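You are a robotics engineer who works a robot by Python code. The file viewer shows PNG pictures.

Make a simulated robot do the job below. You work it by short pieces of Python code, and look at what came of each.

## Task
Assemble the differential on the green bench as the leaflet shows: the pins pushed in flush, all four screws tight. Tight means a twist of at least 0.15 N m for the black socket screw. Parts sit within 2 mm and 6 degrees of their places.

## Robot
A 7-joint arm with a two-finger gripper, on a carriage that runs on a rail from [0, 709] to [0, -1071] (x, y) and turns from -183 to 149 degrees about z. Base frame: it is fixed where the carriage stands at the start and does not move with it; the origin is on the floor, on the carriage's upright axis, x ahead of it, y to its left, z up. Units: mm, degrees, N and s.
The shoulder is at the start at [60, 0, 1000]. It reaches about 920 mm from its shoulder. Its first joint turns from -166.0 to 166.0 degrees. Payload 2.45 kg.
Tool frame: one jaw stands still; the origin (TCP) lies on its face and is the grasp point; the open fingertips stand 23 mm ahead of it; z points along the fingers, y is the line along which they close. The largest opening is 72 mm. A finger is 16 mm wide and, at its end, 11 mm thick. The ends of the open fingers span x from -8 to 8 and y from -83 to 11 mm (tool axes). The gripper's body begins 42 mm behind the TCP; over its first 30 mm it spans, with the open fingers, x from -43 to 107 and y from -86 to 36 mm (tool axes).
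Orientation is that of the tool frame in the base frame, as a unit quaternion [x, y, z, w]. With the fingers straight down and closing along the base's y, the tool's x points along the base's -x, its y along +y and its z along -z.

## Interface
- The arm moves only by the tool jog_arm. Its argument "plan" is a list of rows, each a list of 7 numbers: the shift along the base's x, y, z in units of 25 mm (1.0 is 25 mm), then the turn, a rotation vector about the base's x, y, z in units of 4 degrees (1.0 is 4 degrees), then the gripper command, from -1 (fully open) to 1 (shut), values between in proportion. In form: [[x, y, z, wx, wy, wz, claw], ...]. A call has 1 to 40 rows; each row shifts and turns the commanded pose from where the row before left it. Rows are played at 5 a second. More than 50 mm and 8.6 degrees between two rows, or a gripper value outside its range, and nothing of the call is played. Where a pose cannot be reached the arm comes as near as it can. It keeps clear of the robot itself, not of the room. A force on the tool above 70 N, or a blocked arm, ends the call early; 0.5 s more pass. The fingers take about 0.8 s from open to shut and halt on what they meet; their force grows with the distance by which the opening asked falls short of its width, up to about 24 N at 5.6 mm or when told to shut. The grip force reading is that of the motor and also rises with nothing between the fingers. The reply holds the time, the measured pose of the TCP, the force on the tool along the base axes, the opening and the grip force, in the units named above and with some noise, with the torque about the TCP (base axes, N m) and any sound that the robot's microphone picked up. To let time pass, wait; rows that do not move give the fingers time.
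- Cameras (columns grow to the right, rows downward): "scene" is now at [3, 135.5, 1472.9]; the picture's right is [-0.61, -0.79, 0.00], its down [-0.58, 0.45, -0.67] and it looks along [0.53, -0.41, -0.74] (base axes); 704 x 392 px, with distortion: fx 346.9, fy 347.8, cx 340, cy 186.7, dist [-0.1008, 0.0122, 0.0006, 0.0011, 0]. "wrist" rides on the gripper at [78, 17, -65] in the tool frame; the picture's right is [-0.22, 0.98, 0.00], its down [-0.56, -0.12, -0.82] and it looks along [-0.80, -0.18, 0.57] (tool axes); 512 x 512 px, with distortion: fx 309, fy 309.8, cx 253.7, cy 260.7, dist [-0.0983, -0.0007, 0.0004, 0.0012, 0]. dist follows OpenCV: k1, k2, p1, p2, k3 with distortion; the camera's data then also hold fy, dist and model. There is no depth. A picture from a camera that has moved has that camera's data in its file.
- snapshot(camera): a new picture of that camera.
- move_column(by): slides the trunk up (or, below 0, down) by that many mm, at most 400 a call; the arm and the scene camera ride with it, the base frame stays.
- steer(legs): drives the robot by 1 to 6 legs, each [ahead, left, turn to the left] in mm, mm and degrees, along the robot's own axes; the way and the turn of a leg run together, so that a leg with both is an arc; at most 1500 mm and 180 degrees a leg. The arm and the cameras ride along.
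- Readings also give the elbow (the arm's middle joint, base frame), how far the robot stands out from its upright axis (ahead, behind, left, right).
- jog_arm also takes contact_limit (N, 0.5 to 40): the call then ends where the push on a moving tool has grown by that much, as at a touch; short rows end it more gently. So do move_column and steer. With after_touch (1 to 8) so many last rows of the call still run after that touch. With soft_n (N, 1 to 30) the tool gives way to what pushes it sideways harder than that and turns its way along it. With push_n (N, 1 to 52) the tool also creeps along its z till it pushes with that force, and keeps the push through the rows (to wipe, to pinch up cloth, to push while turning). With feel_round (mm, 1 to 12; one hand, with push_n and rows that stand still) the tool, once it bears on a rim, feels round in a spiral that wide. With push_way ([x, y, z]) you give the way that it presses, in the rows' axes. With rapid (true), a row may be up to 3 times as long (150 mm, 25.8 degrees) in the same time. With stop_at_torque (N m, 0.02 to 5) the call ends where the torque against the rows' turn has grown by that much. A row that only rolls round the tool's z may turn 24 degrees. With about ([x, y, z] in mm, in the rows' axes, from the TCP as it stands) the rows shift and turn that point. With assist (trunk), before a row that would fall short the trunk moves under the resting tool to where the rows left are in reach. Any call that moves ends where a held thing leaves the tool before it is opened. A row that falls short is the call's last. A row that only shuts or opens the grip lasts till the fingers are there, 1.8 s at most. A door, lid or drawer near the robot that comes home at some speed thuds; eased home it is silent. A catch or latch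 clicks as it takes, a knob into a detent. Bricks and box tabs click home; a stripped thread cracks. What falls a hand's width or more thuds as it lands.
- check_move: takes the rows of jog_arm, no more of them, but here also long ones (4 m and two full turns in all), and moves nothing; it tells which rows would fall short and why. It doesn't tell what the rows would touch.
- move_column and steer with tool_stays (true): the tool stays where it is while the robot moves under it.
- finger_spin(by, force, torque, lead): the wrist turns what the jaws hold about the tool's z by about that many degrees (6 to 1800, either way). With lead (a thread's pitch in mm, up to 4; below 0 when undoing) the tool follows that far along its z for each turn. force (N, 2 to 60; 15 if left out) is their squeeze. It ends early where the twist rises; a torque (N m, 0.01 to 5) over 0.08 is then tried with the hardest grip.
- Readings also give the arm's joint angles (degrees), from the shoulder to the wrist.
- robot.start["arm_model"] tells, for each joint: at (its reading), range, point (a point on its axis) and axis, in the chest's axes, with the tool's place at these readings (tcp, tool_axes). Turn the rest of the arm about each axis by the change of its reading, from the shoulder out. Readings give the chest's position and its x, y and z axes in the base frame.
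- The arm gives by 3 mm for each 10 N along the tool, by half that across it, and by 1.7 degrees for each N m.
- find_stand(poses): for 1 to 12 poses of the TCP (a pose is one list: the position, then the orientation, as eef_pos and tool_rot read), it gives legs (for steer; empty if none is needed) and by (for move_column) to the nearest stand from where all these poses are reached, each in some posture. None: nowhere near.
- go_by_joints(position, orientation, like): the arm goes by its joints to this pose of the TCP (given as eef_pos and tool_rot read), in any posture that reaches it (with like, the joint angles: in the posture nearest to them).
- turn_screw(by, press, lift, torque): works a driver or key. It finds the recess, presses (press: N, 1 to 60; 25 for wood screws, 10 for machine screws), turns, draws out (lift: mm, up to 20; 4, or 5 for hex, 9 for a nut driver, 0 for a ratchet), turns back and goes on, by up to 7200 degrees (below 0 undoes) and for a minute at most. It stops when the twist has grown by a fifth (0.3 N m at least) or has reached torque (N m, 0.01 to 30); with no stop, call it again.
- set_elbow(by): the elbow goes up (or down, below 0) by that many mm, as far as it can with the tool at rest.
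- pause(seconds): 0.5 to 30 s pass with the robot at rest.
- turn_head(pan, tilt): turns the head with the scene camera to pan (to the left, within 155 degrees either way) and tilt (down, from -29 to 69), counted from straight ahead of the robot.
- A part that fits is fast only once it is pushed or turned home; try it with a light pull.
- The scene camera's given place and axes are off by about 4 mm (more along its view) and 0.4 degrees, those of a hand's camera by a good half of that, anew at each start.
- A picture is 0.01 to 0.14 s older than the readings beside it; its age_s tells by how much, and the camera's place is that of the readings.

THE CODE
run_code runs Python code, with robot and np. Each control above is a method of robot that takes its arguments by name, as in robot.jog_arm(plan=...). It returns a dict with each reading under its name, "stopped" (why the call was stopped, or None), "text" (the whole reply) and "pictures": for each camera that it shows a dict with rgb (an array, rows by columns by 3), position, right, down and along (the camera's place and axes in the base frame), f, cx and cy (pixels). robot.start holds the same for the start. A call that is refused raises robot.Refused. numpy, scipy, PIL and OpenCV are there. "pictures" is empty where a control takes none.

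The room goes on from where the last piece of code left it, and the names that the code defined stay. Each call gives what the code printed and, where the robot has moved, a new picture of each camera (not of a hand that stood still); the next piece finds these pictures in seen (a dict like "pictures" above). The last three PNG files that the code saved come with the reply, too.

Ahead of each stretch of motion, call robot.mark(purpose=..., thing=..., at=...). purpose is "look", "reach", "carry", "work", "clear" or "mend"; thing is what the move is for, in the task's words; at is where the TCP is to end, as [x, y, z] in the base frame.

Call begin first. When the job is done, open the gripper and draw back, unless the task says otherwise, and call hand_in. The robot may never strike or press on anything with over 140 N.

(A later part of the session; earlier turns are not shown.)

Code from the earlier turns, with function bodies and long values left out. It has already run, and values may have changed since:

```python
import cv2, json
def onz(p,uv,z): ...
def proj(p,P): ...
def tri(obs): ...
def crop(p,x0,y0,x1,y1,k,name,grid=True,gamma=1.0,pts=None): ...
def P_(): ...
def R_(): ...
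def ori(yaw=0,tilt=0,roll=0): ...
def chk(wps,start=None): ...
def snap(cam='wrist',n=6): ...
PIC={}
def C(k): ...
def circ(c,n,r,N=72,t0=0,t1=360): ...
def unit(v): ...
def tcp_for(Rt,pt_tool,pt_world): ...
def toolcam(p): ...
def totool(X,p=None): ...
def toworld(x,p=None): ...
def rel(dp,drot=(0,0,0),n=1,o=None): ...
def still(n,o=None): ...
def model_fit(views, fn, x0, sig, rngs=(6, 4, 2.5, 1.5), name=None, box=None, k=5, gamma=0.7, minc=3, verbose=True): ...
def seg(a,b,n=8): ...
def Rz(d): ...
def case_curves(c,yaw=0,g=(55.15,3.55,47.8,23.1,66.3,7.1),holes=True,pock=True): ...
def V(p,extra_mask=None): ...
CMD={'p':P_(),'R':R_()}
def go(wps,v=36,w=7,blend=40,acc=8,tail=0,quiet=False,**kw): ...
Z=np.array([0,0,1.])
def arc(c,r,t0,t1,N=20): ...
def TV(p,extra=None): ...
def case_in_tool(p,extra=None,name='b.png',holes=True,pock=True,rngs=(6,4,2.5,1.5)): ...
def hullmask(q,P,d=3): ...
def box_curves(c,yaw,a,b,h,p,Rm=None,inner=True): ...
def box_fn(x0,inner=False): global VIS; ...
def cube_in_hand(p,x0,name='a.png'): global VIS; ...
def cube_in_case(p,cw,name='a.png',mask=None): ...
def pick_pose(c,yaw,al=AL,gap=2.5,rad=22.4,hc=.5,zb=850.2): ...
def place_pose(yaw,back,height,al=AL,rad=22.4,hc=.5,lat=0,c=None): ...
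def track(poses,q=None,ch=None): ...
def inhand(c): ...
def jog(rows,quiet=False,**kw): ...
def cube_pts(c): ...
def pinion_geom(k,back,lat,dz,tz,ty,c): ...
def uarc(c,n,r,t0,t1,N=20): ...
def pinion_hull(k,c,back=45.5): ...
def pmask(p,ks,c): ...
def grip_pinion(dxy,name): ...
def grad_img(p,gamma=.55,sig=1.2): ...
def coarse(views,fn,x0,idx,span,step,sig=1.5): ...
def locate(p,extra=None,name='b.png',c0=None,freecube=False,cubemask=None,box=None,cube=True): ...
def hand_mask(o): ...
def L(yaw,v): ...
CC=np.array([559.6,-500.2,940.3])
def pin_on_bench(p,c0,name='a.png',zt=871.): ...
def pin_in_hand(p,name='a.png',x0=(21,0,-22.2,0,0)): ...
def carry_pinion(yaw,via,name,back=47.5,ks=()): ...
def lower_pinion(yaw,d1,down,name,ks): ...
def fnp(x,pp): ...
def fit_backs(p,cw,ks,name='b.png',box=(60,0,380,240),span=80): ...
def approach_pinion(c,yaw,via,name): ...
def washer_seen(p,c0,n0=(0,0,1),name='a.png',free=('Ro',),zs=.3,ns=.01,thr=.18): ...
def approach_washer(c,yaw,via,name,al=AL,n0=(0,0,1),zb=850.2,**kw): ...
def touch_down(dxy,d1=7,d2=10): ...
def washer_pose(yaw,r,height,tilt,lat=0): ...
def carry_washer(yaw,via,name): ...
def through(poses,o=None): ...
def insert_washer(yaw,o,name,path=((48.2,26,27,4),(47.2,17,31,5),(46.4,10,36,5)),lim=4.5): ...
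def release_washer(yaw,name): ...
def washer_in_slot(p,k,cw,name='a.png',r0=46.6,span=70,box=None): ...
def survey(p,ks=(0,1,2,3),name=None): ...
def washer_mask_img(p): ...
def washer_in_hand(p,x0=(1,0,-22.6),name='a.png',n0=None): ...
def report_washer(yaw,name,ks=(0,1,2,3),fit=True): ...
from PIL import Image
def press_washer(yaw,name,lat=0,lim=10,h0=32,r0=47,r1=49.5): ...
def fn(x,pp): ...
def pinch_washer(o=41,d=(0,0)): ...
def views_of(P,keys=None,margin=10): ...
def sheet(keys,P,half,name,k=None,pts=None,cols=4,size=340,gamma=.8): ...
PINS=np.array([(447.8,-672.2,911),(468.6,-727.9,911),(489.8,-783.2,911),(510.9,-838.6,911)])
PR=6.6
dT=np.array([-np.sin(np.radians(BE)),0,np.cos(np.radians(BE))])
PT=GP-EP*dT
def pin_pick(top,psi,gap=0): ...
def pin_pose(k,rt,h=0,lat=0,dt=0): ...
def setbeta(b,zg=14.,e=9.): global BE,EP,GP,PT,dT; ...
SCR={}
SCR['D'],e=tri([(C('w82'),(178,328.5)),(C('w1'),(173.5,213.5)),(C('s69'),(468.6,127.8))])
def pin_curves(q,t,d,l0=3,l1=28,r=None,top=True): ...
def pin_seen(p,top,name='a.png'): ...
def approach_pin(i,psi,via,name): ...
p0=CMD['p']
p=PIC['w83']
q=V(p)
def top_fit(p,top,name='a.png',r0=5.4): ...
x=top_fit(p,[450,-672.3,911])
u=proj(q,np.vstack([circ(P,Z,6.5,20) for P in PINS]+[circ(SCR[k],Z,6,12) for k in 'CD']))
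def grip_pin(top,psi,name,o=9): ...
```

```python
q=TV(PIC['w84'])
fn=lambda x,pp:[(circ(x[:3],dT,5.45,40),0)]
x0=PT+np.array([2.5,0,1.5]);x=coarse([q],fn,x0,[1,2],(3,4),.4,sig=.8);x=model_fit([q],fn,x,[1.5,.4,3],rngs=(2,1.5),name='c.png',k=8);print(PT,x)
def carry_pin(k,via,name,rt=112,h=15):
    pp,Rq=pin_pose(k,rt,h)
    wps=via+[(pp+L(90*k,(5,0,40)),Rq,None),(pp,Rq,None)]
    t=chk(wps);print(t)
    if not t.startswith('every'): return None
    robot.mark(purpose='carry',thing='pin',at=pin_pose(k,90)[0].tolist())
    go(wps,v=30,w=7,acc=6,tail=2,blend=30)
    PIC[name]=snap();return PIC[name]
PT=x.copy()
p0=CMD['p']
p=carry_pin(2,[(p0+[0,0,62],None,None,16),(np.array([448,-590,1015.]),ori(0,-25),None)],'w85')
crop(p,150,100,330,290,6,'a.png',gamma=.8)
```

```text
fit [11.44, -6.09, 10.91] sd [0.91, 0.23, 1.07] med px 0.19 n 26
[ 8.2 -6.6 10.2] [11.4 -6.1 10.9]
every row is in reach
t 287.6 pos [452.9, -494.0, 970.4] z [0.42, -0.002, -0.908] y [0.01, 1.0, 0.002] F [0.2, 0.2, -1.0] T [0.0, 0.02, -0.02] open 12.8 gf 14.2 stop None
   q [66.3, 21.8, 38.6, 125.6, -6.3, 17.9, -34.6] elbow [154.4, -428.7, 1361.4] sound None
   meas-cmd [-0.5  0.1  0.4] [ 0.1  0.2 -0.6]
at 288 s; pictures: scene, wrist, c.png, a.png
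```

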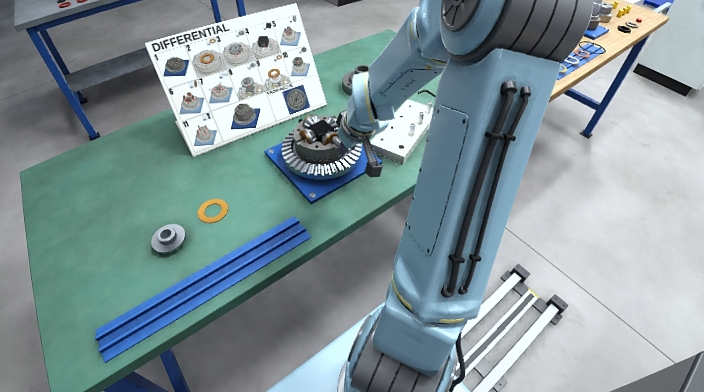

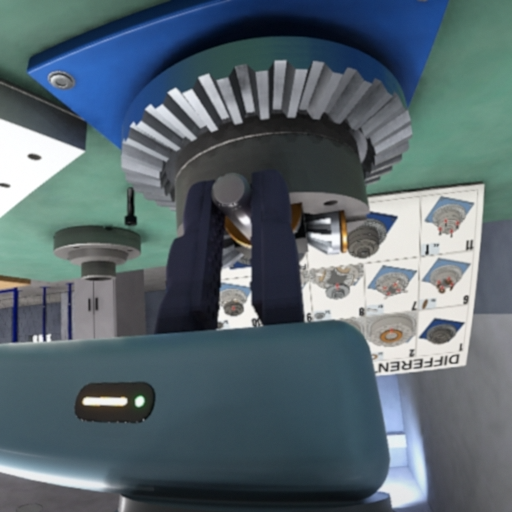

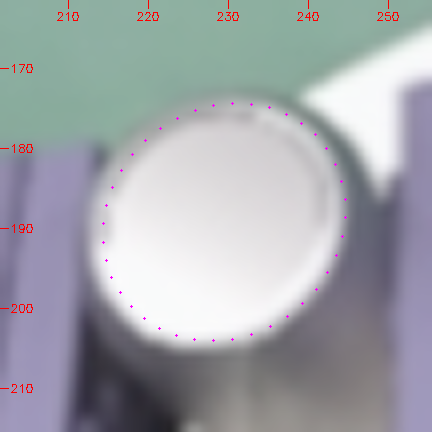

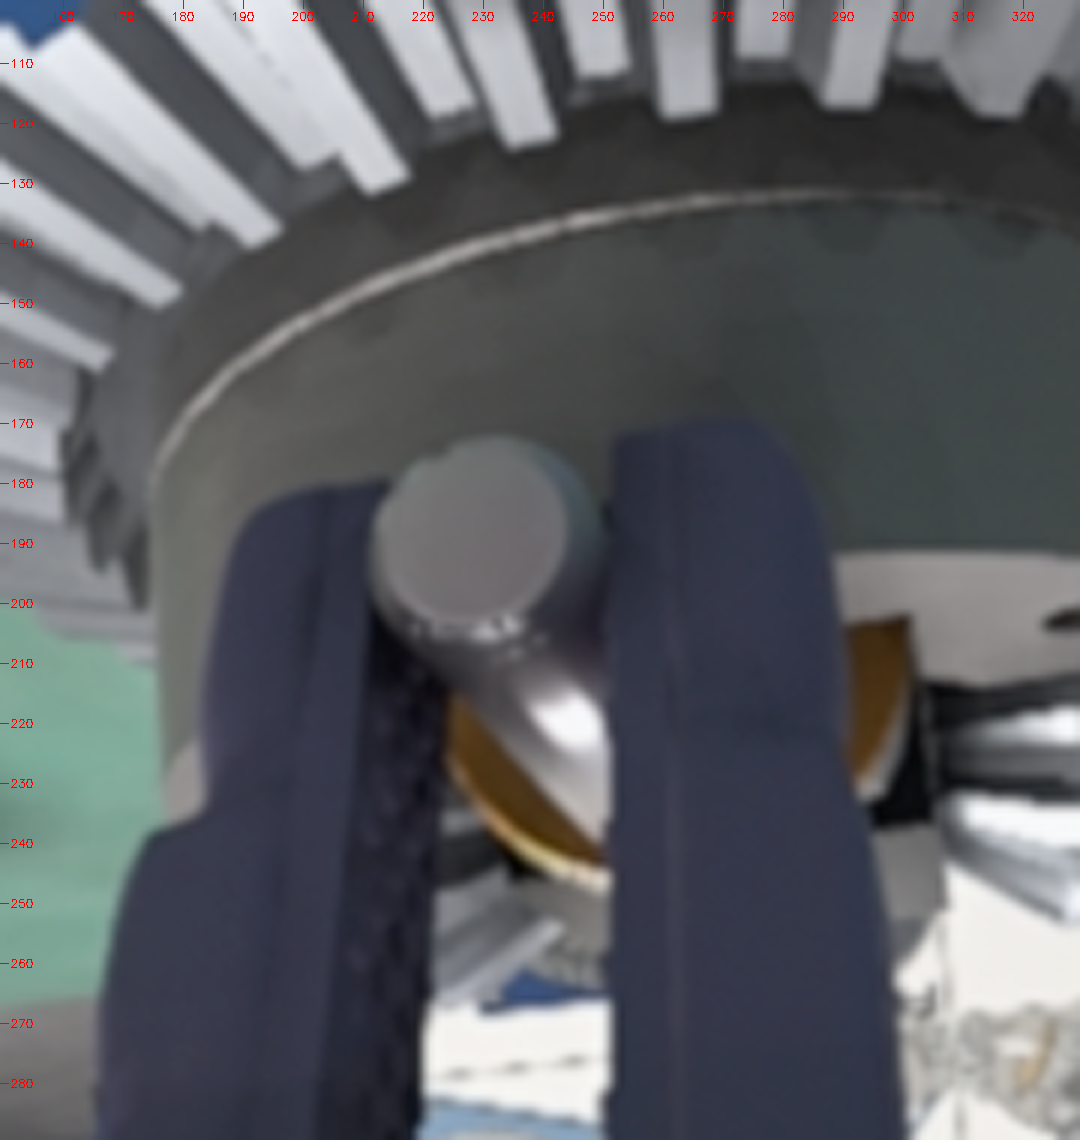

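```python
p=PIC['w85'];q=V(p)
tw=toworld(PT);dw=R_().apply(dT);print(tw-CC,dw)
cs=case_curves(CC,0,(55.15,3.75,47.75,23.13,66.2,7.1))
U=[proj(q,c) for c,_ in cs]+[proj(q,c) for c,_ in pin_curves(q,tw,dw,1,56,top=False)]+[proj(q,circ(tw+l*dw,dw,PR,24)) for l in(56,)]
U+=[proj(q,uarc(*pinion_geom(2,47.7,0,-.5,0,0,CC),22.5,-90,90,30)),proj(q,uarc(*pinion_geom(1,47.7,0,-.5,0,0,CC),22.5,-90,90,30))]
U+=[proj(q,arc(CC+[0,0,-dz],66.2,90,270,40)) if False else proj(q,circ(CC+[0,0,-dz],Z,66.2,90)) for dz in(25,)]
crop(q,160,110,385,290,6,'a.png',gamma=.7,pts=np.vstack(U))
```

```text
[-112.6    0.2   15.4] [ 1. -0. -0.]
at 288 s; pictures: a.png
```

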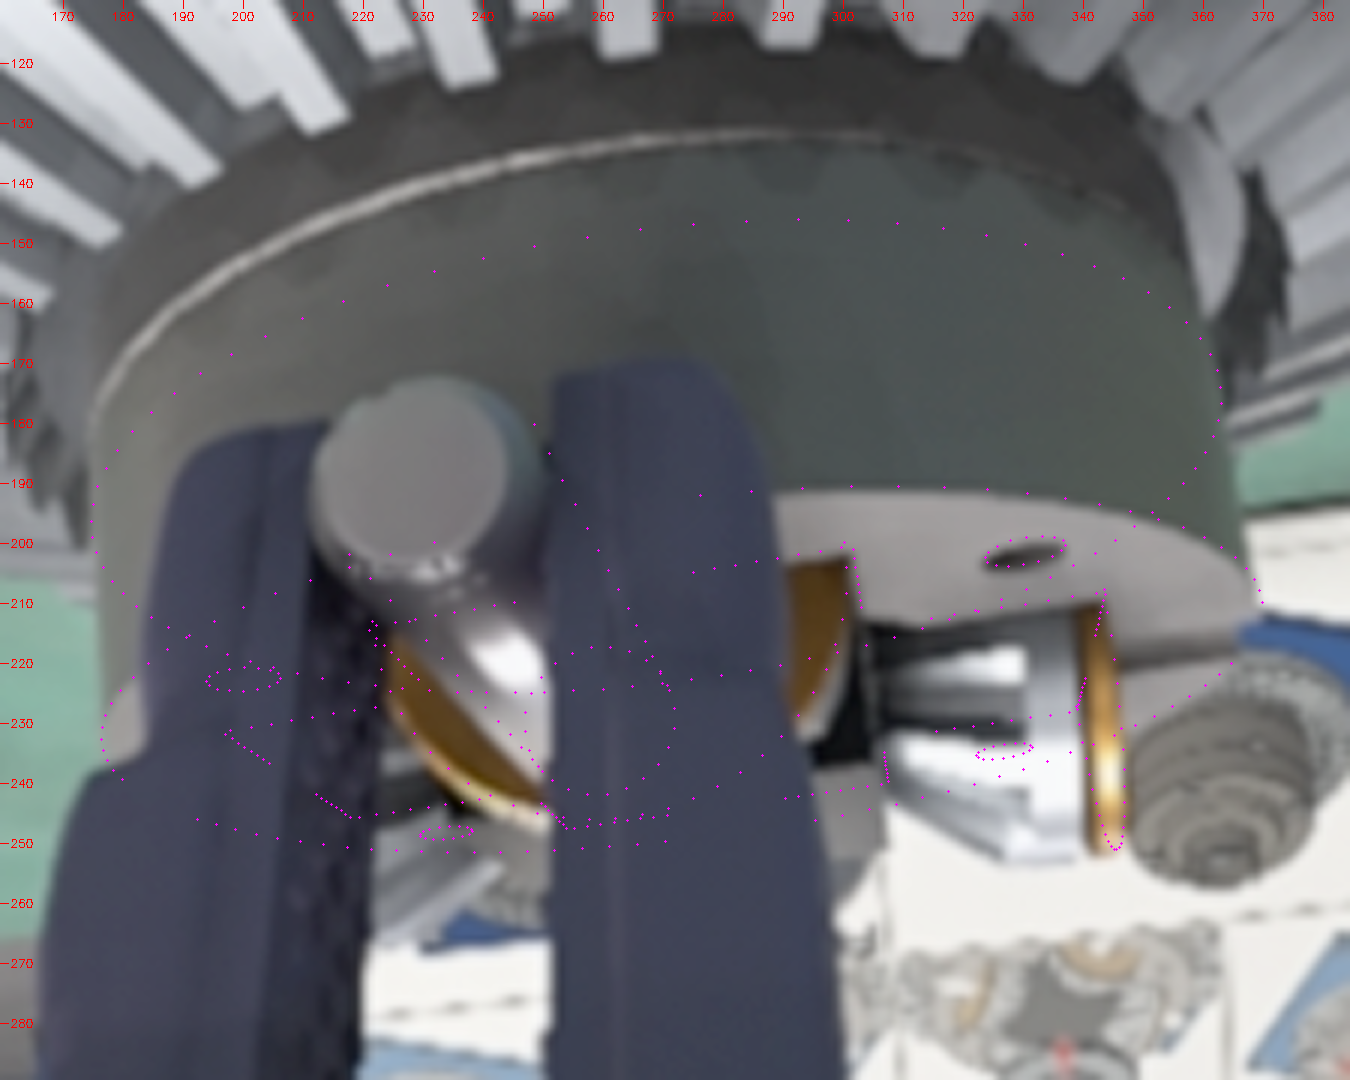

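```python
def feed_pin(k,name,off=(0,0,0),r0=110,r1=91,h=-.9,lim=6):
    f=lambda rt,hh:pin_pose(k,rt-off[0],hh-off[2],-off[1])
    robot.mark(purpose='work',thing='pin',at=f(r1,h)[0].tolist())
    r=jog(through([(*f(r0,4),3),(*f(r0-1,h),2),(*f(r0-13,h),6),(*f(r1,h),3)]),contact_limit=lim)
    print('trailing end',Rz(-90*k).apply(toworld(PT)-CC))
    p=PIC[name]=snap();crop(p,150,120,330,290,6,'a.png',gamma=.7);return p
p=feed_pin(2,'w86',off=(0,.2,.3))
```

```text
t 290.3 pos [465.8, -494.2, 953.5] z [0.424, -0.002, -0.906] y [0.008, 1.0, 0.002] F [0.2, 0.5, 2.5] T [-0.01, -0.1, 0.01] open 12.8 gf 14.5 stop stopped in row 11: the force on the tool changed by as much as was asked; the commanded pose now lies on the row's line, as far along as the tool got
   q [61.9, 24.3, 35.0, 125.0, -7.2, 15.0, -32.1] elbow [171.7, -437.9, 1355.8] sound None
   meas-cmd [ 0.  -0.3 -0.3] [ 0.1 -0.1 -0.4]
trailing end [99.6  0.  -1.5]
at 290 s; pictures: scene, wrist, a.png
```

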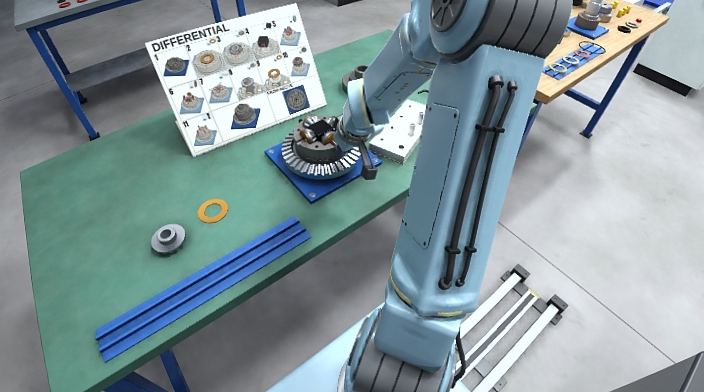

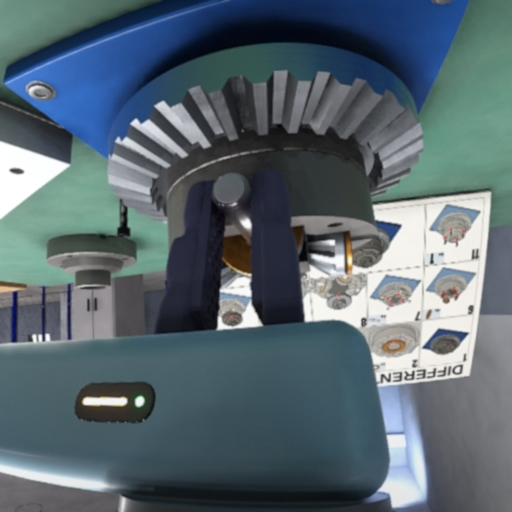

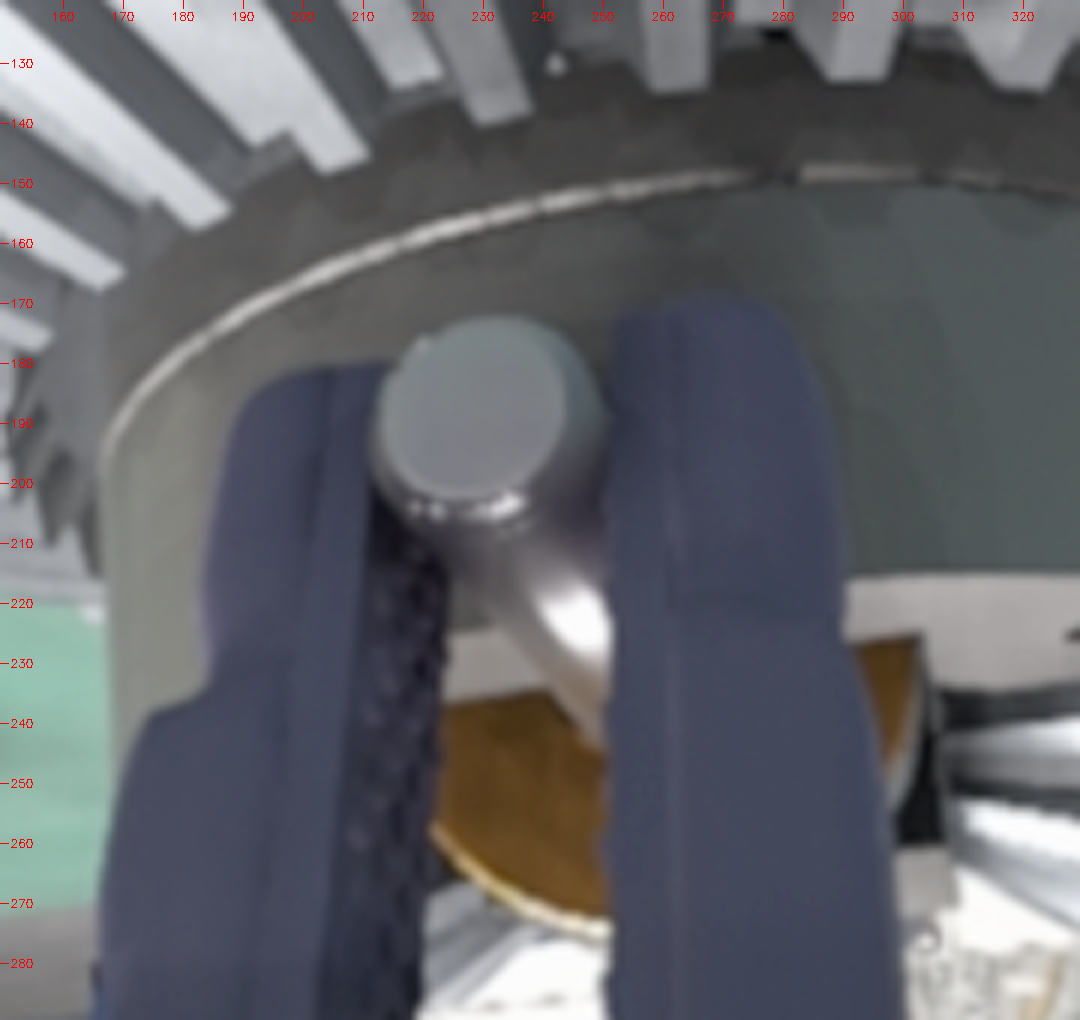

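```python
p=PIC['w86'];q=V(p)
def side_locate(p,k,name=None,c0=None):
    q=V(p);c0=CC if c0 is None else c0
    def fn(x,pp):
        cs=[]
        Rk=Rz(90*k)
        for a0,a1 in((-58,-12),(10,30)):
            cs.append((x[:3]+Rk.apply([(66.2*np.cos(t),66.2*np.sin(t),0) for t in np.radians(np.linspace(a0,a1,30))]),0))
        cs.append((x[:3]+Rk.apply(circ((39,-39,0),Z,3.75,16)),0))
        cs.append((x[:3]+Rk.apply(seg((47.75,-9,0),(47.75,-22,0))),0));cs.append((x[:3]+Rk.apply(seg((47.75,9,0),(47.75,22,0))),0))
        v=pp['position']-x[:3];v[2]=0;D=np.linalg.norm(v);v/=D;s=np.cross(Z,v);a=66.2/D
        for sg in(1,-1): cs.append((x[:3]+66.2*(sg*np.sqrt(1-a*a)*s+a*v)+np.linspace(-3,-25,14)[:,None]*Z,0))
        return cs
    x=coarse([q],fn,c0,[0,1,2],(2,3,3),.5)
    return model_fit([q],fn,x,[2,2,2],rngs=(3,2,1.5),name=name,k=5,gamma=.6)
cw=side_locate(p,2,'b.png');print(cw-CC,Rz(-180).apply(toworld(PT)-cw))
tw=toworld(PT);dw=R_().apply(dT)
b,n=pinion_geom(2,47.7,0,-.5,0,0,cw)
U=[proj(q,c) for c,_ in pin_curves(q,tw,dw,1,52,top=False)]+[proj(q,circ(b,n,7.5,30)),proj(q,uarc(b,n,22.5,-90,90,30))]
crop(q,205,190,285,285,12,'a.png',gamma=.6,pts=np.vstack(U))
sc=PIC['s86']=snap('scene');crop(sc,300,105,390,185,12,'c.png',gamma=.7)
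```

```text
fit [561.06, -500.3, 939.55] sd [0.25, 0.08, 0.1] med px 0.16 n 76
[ 1.5 -0.1 -0.8] [101.   -0.1  -0.8]
at 290 s; pictures: b.png, a.png, c.png
```

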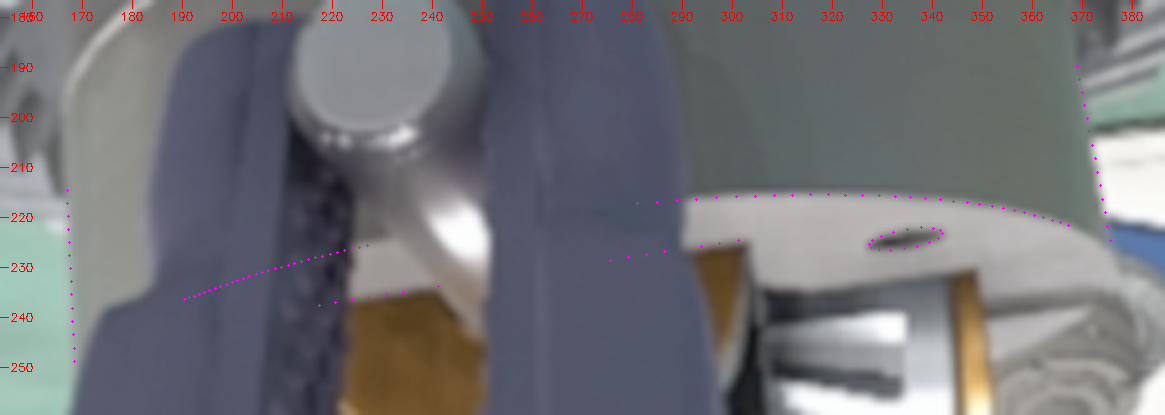

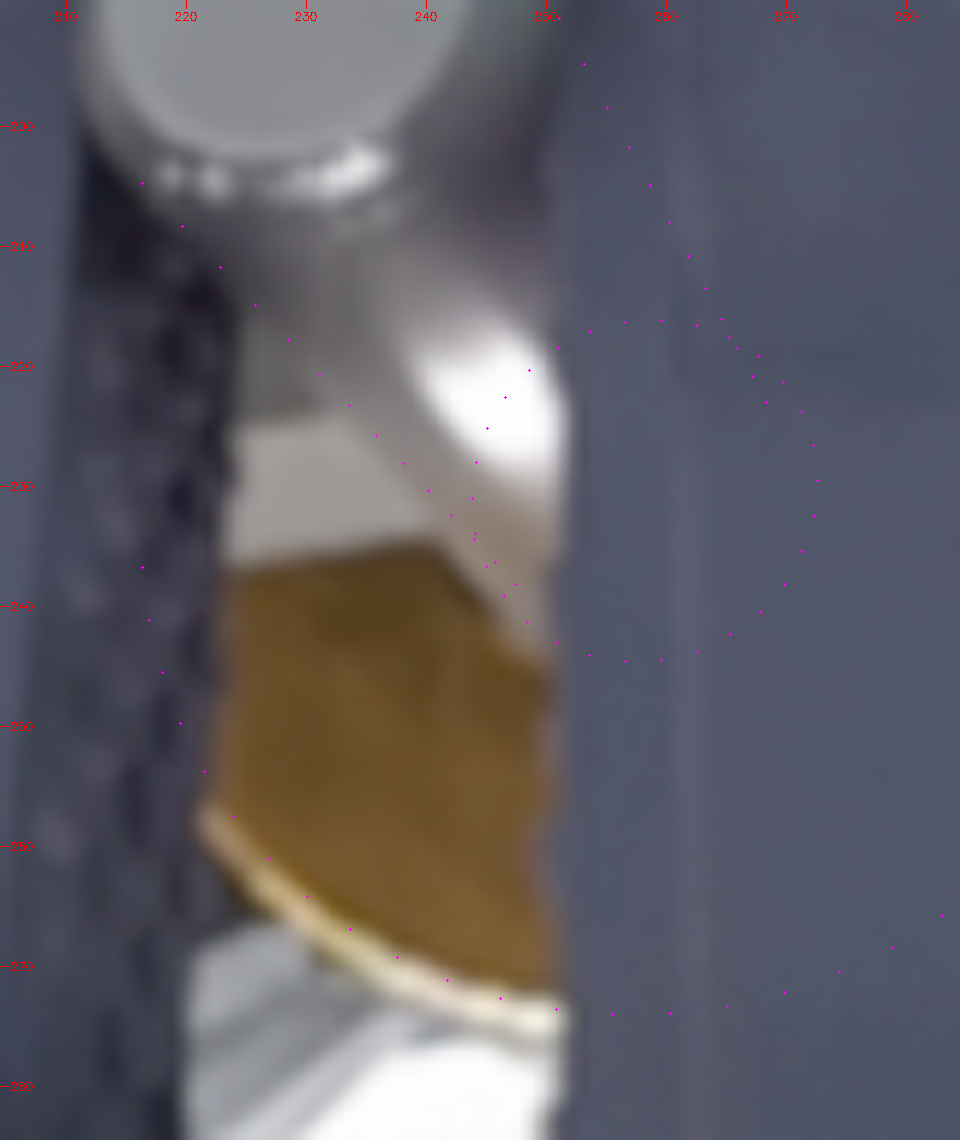

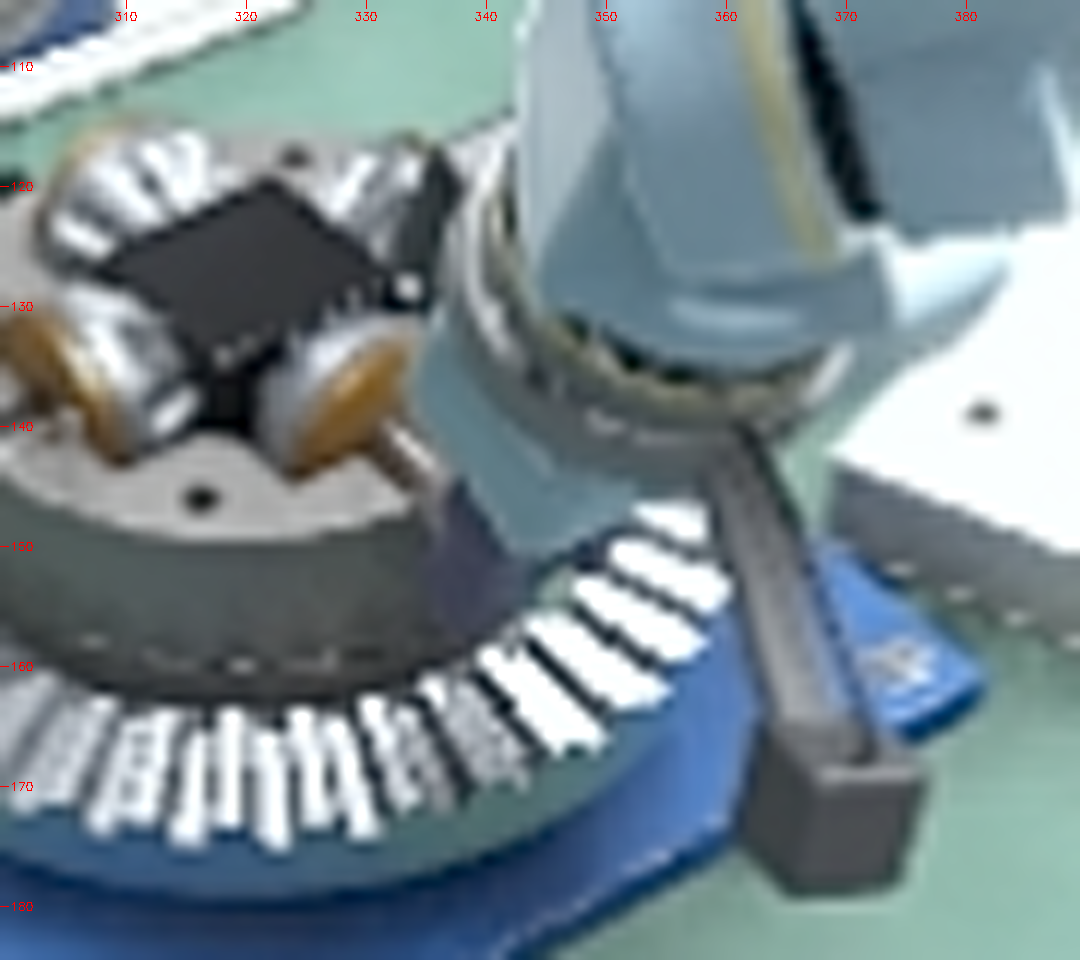

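```python
robot.mark(purpose='work',thing='pin',at=pin_pose(2,91,0,0,-4)[0].tolist())
f=lambda rt,h,dt:pin_pose(2,rt,h,0,dt)
r=jog(through([(*f(102,.9,-5),3),(*f(94,.6,-5),5),(*f(90.5,.2,-4),2)]),contact_limit=6)
print('trailing end',Rz(-180).apply(toworld(PT)-CC))
p=PIC['w87']=snap();crop(p,205,170,305,285,9,'a.png',gamma=.6)
cw=side_locate(p,2,'b.png');print(cw-CC,Rz(-180).apply(toworld(PT)-cw))
```

```text
t 293.2 pos [474.3, -494.4, 954.8] z [0.354, -0.003, -0.935] y [0.006, 1.0, -0.001] F [0.8, 0.2, 2.7] T [0.0, -0.03, 0.02] open 12.8 gf 13.6 stop stopped in row 10: the force on the tool changed by as much as was asked; the commanded pose now lies on the row's line, as far along as the tool got
   q [55.9, 24.5, 30.0, 121.2, -10.9, 22.0, -30.7] elbow [181.8, -431.9, 1355.6] sound None
   meas-cmd [-0.  -0.3 -0.1] [-0.1 -0.2 -0.4]
trailing end [92.2  0.3  0.3]
fit [560.18, -499.4, 940.02] sd [0.23, 0.08, 0.11] med px 0.11 n 74
[ 0.6  0.8 -0.3] [92.8  1.1  0.5]
at 293 s; pictures: scene, wrist, a.png, b.png
```

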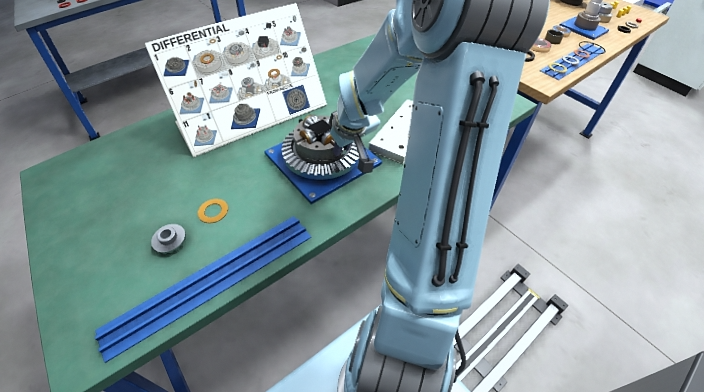

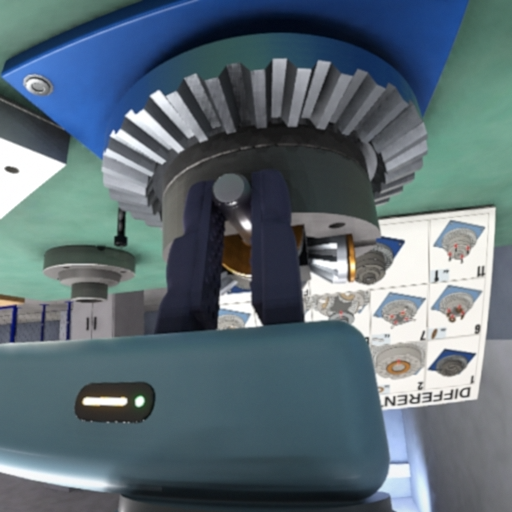

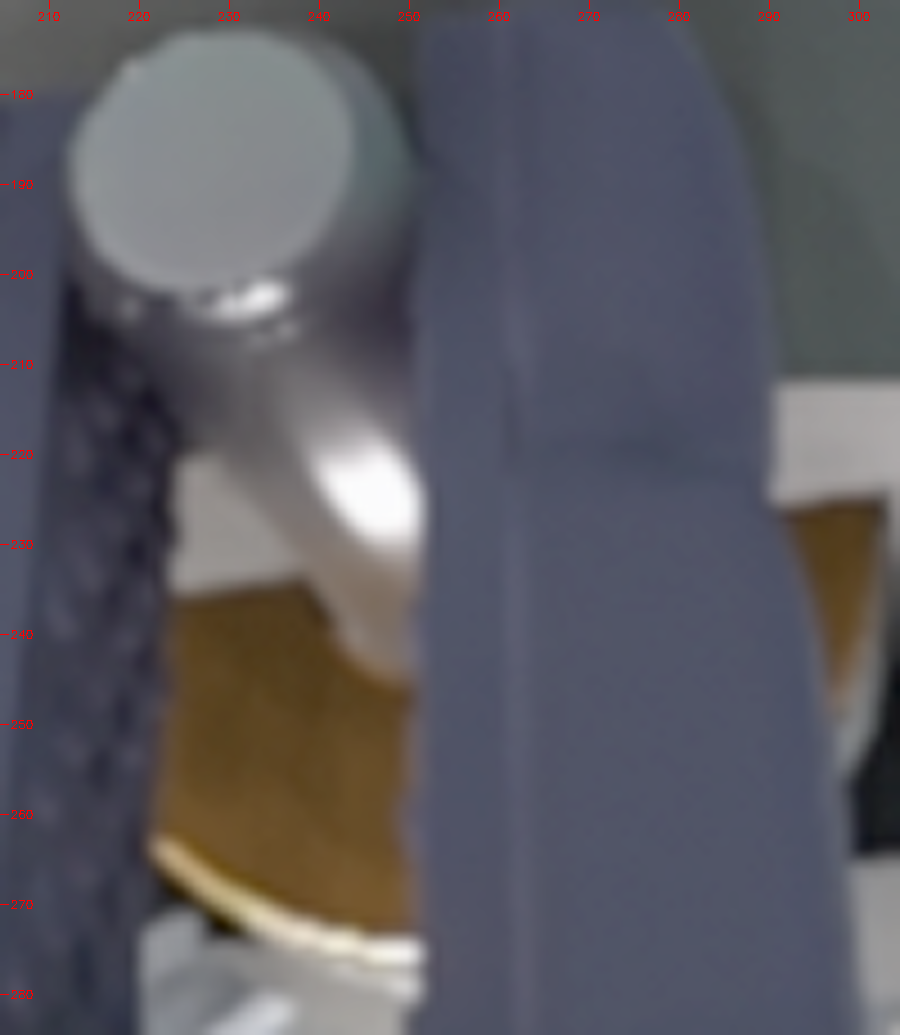

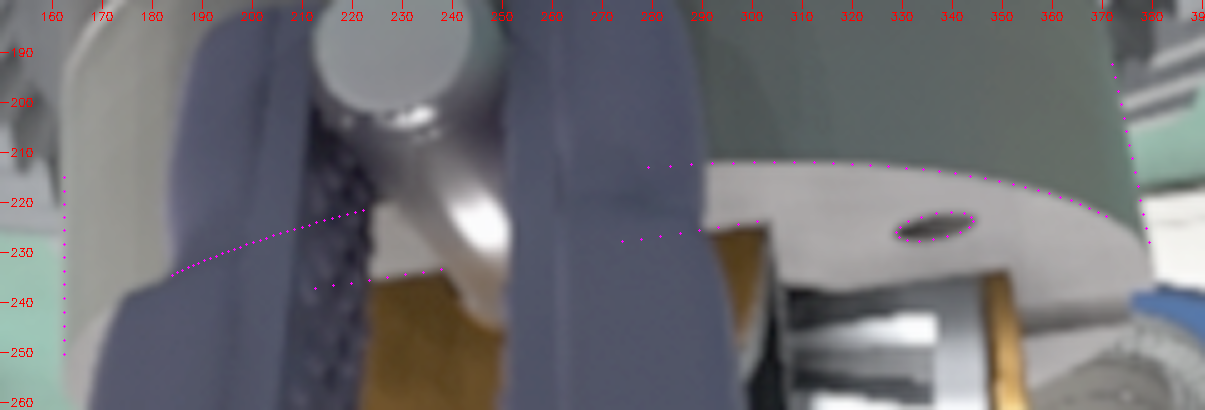

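```python
sc=PIC['s87']=snap('scene');crop(sc,300,105,390,185,12,'c.png',gamma=.7)
A=np.hstack([cv2.resize(PIC[k]['rgb'][110:155,298:345],None,fx=14,fy=14,interpolation=cv2.INTER_CUBIC) for k in('s86','s87')]);Image.fromarray((255*(A/255.)**.7).astype(np.uint8)).save('c.png')
q=V(PIC['w87'])
def cube_edges(c):
    h=22.55;P=[]
    for sx in(-1,1):
        for sy in(-1,1): P.append(seg(c+[sx*h,sy*h,-5],c+[sx*h,sy*h,14.5]))
        P.append(seg(c+[sx*h,-h,14.5],c+[sx*h,h,14.5]));P.append(seg(c+[-h,sx*h,14.5],c+[h,sx*h,14.5]))
    return np.vstack(P)
crop(q,200,210,360,300,8,'a.png',gamma=.5,pts=proj(q,cube_edges(cw+[-1.7,0,0])))
crop(q,200,210,360,300,8,'b.png',gamma=.5,pts=proj(q,cube_edges(cw+[2.2,0,0])))
```

```text
at 293 s; pictures: c.png, a.png, b.png
```

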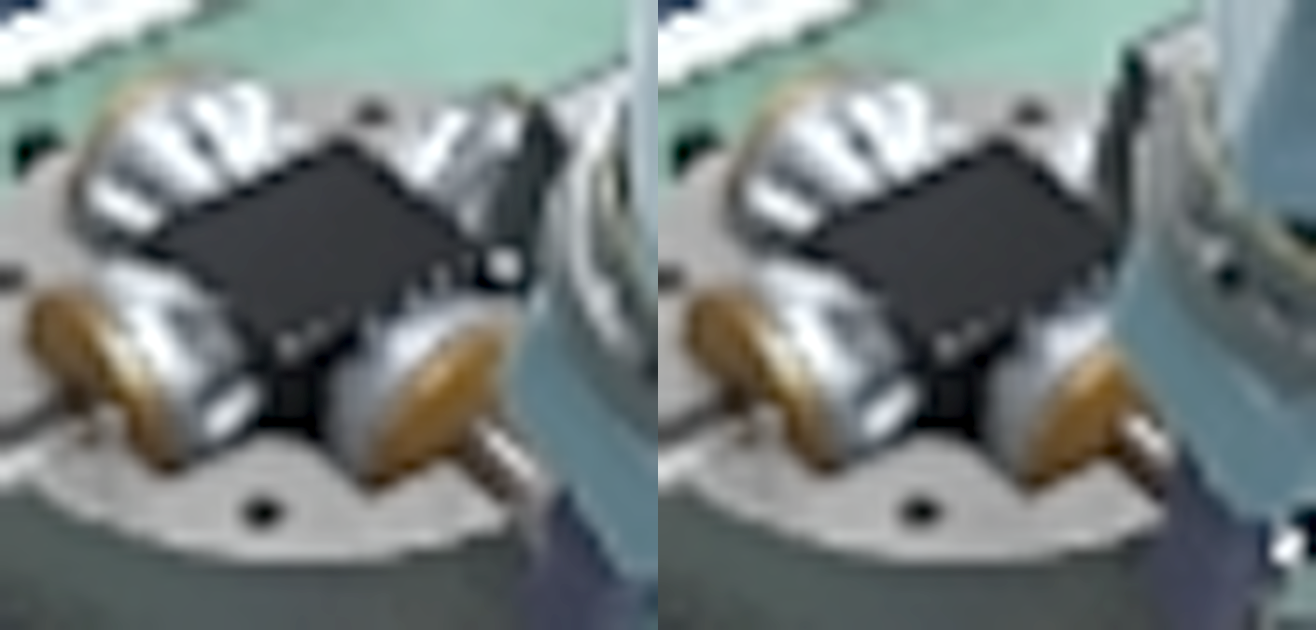

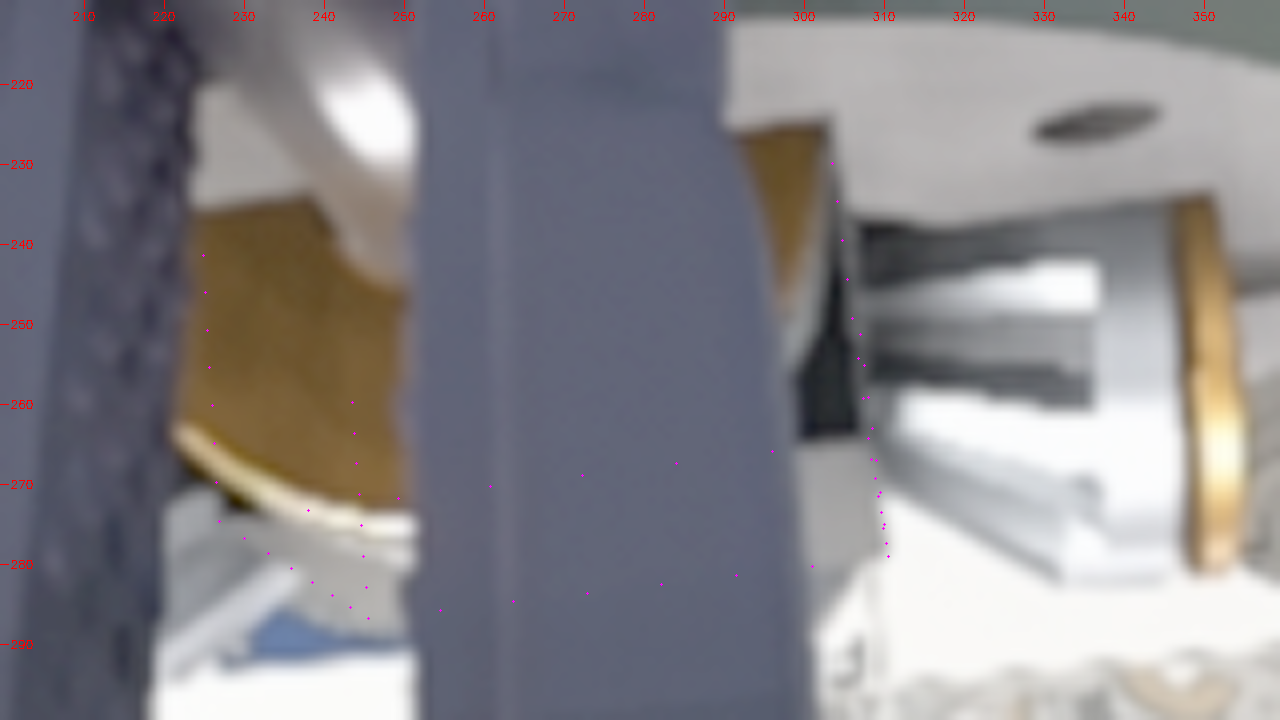

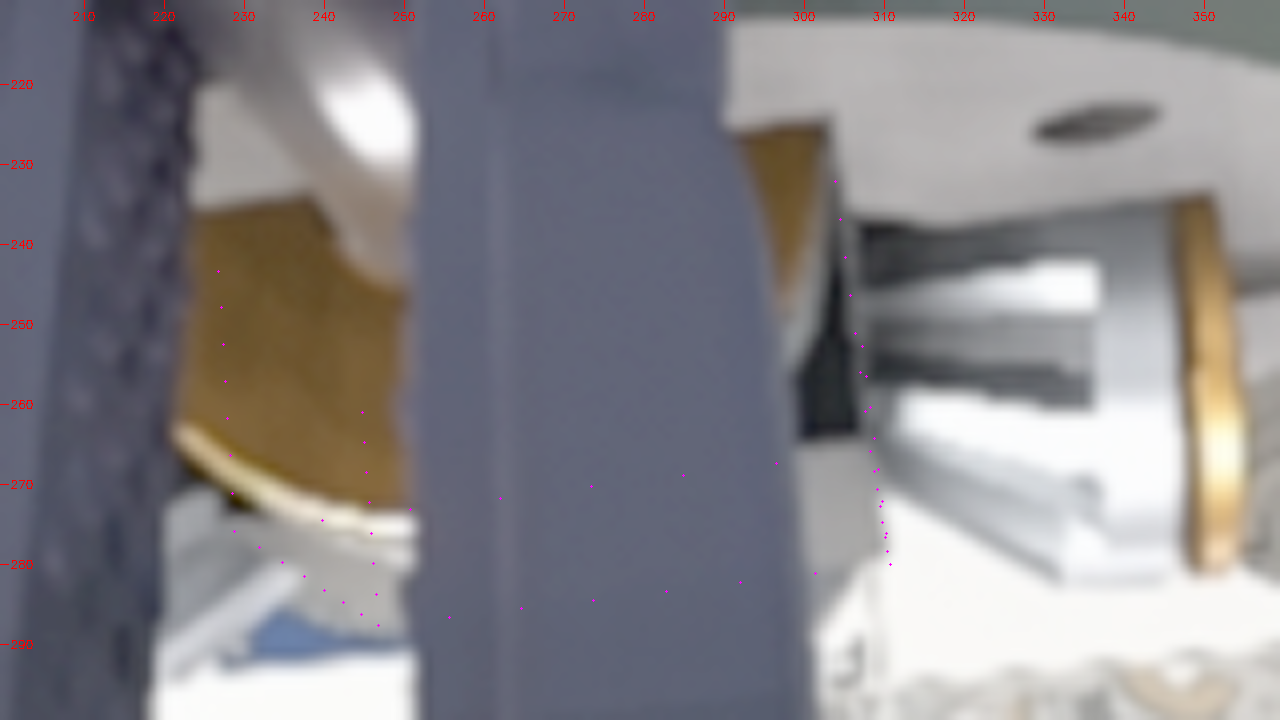

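```python
def push_pose(k,rface,h=-9,lat=0,tilt=0):
    Rt=ori(90*k+180,tilt);return tcp_for(Rt,(-8,0,23),CC+L(90*k,(rface,lat,h))),Rt
def behind_pin(k,rt,name):
    pp,Rt=push_pose(k,rt+6)
    robot.mark(purpose='reach',thing='pin',at=pp.tolist())
    y=CMD['R'].apply([0,1,0]);p0=CMD['p']
    jog(rel(y*1.0,n=1,o=19)+rel(y*2,n=1,o=23),quiet=True)
    pm,Rm=push_pose(k,rt+5,h=-7,lat=-(PR+3),tilt=8)
    r=go([(pm,Rm,23),(pp,Rt,0)],v=10,w=4,acc=5,blend=4,tail=2)
    p=PIC[name]=snap();return p
print(CMD['R'].apply([0,1,0]),L(180,(0,-1,0)))
p=behind_pin(2,92.5,'w88')
crop(p,130,60,380,290,5,'a.png',gamma=.7)
```

```text
[0. 1. 0.] [0. 1. 0.]
t 296.1 pos [452.1, -499.7, 952.9] z [0.002, -0.006, -1.0] y [0.006, 1.0, -0.006] F [0.0, 0.0, -0.1] T [0.01, 0.02, -0.02] open 0.0 gf 17.6 stop None
   q [45.0, 26.1, 19.8, 113.1, -26.1, 49.7, -30.0] elbow [218.0, -414.7, 1347.6] sound None
   meas-cmd [-1.   0.5 -1.4] [-0.3 -0.1 -0.3]
at 296 s; pictures: scene, wrist, a.png
```

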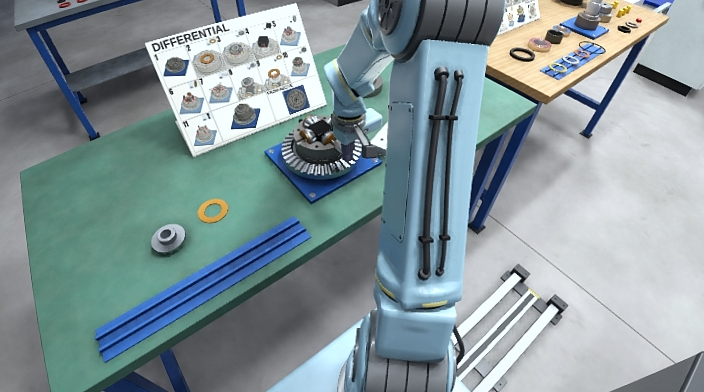

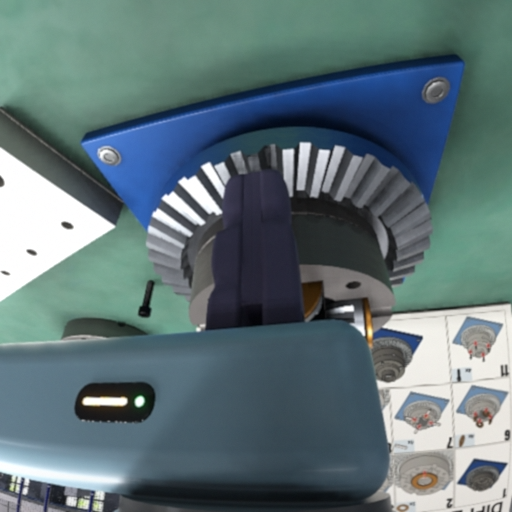

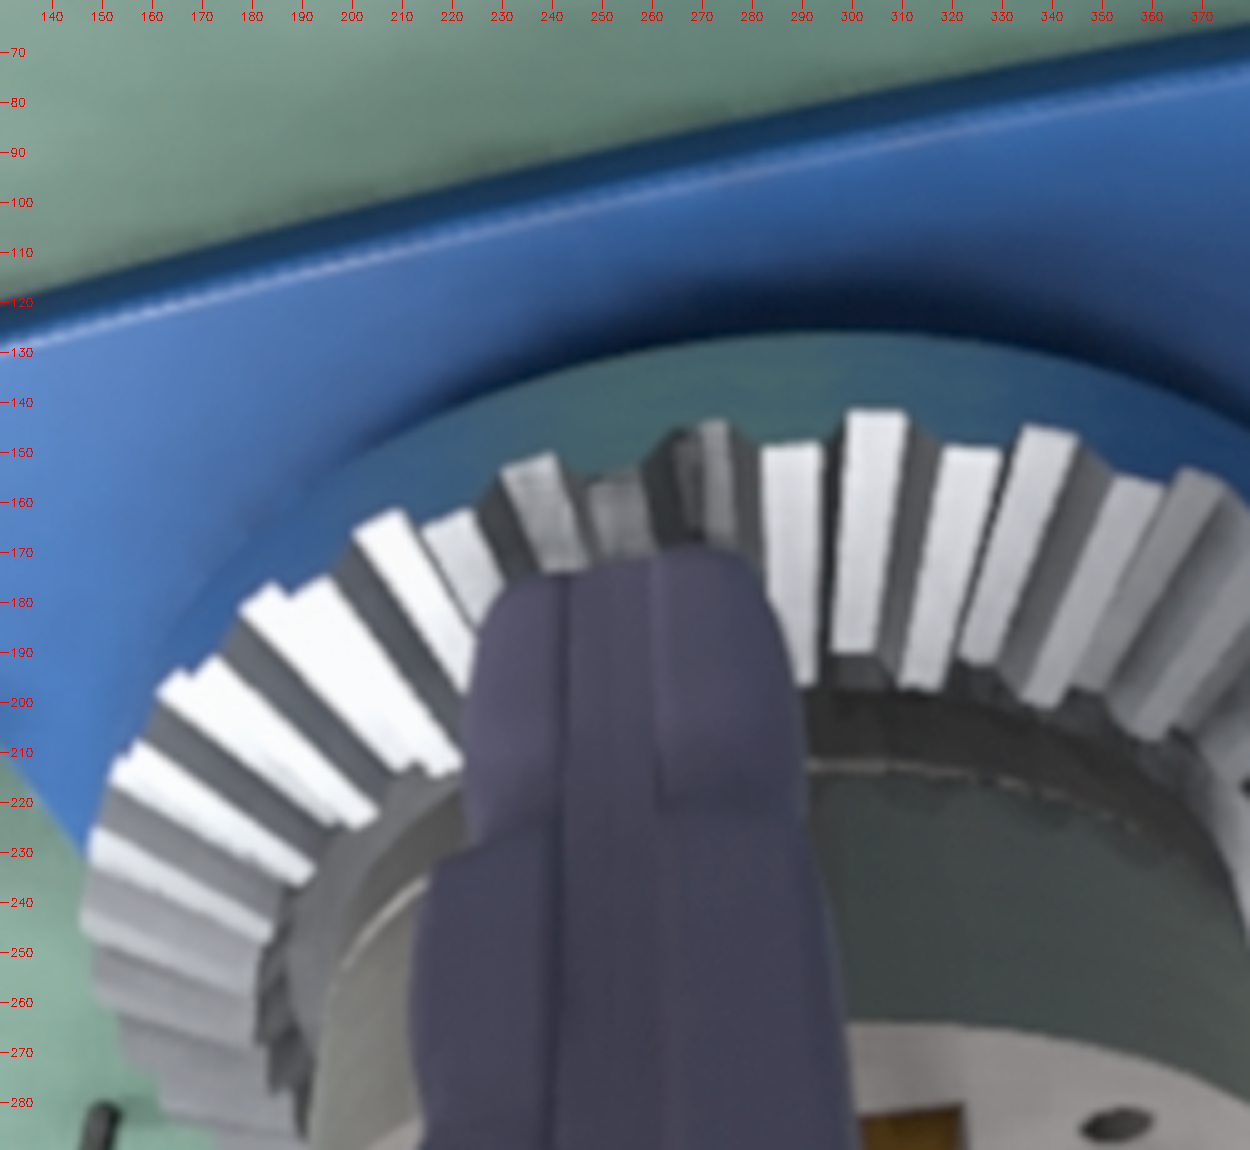

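```python
sc=PIC['s88']=snap('scene');crop(sc,300,110,370,170,14,'c.png',gamma=.7,pts=proj(C(sc),np.vstack([CC+L(180,(r_,0,0)) for r_ in(48,66,92.5)])))
```

```text
at 296 s; pictures: c.png
```

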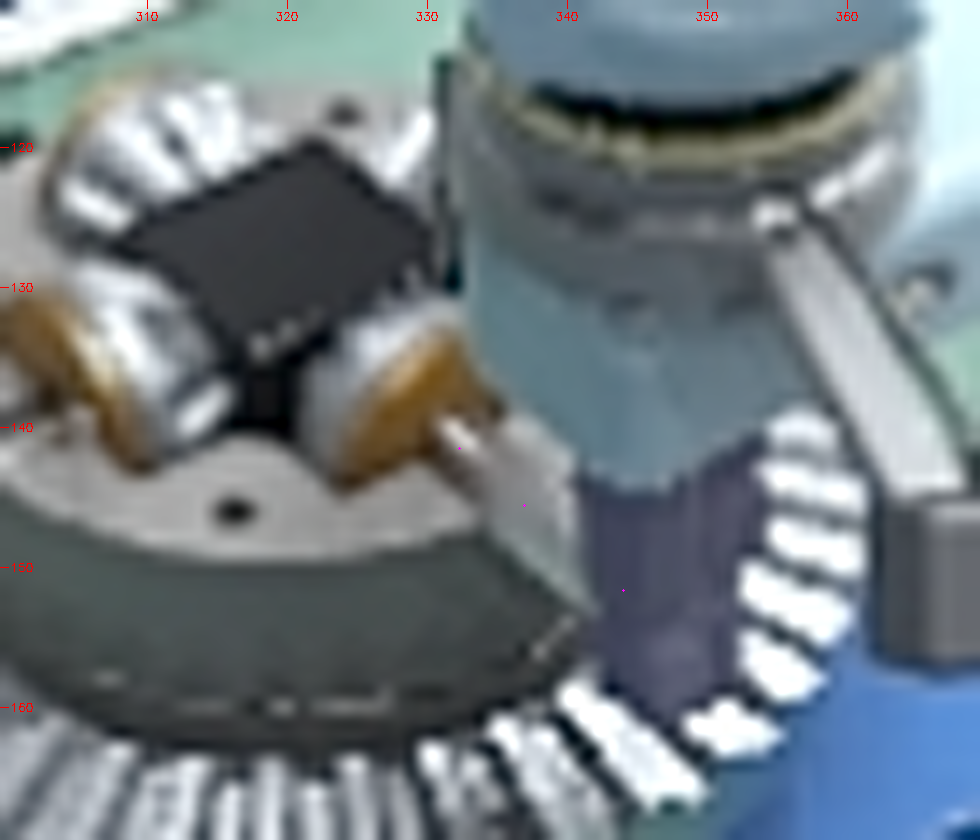

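```python
def push_pin(k,name,lim=14,rf=None,rend=63.5,step=2.2):
    r0=(Rz(-90*k).apply(CMD['p']+CMD['R'].apply((-8,0,23))-CC))[0]
    pe,Rt=push_pose(k,rend)
    robot.mark(purpose='work',thing='pin',at=push_pose(k,66.2)[0].tolist())
    seq=[]
    if r0>82: seq.append((*push_pose(k,80),int(np.ceil((r0-80)/4.5))));r0=80
    seq.append((pe,Rt,int(np.ceil((r0-rend)/step))))
    r=jog(through(seq,o=0),contact_limit=lim)
    print('finger face',Rz(-90*k).apply(toworld((-8,0,14))-CC))
    p=PIC[name]=snap();return p
p=push_pin(2,'w89')
sc=PIC['s89']=snap('scene');crop(sc,300,110,370,170,14,'c.png',gamma=.7)
```

```text
t 299.1 pos [486.2, -503.0, 952.1] z [-0.0, -0.004, -1.0] y [0.01, 1.0, -0.004] F [-7.8, 1.4, 0.6] T [0.03, 0.14, 0.05] open 0.0 gf 18.2 stop None
   q [41.9, 29.7, 19.2, 106.7, -27.5, 53.4, -29.4] elbow [241.0, -420.9, 1333.5] sound None
   meas-cmd [-1.9 -2.8 -2.2] [-0.2  0.  -0.6]
finger face [65.4  2.9 -2.2]
at 299 s; pictures: scene, wrist, c.png
```

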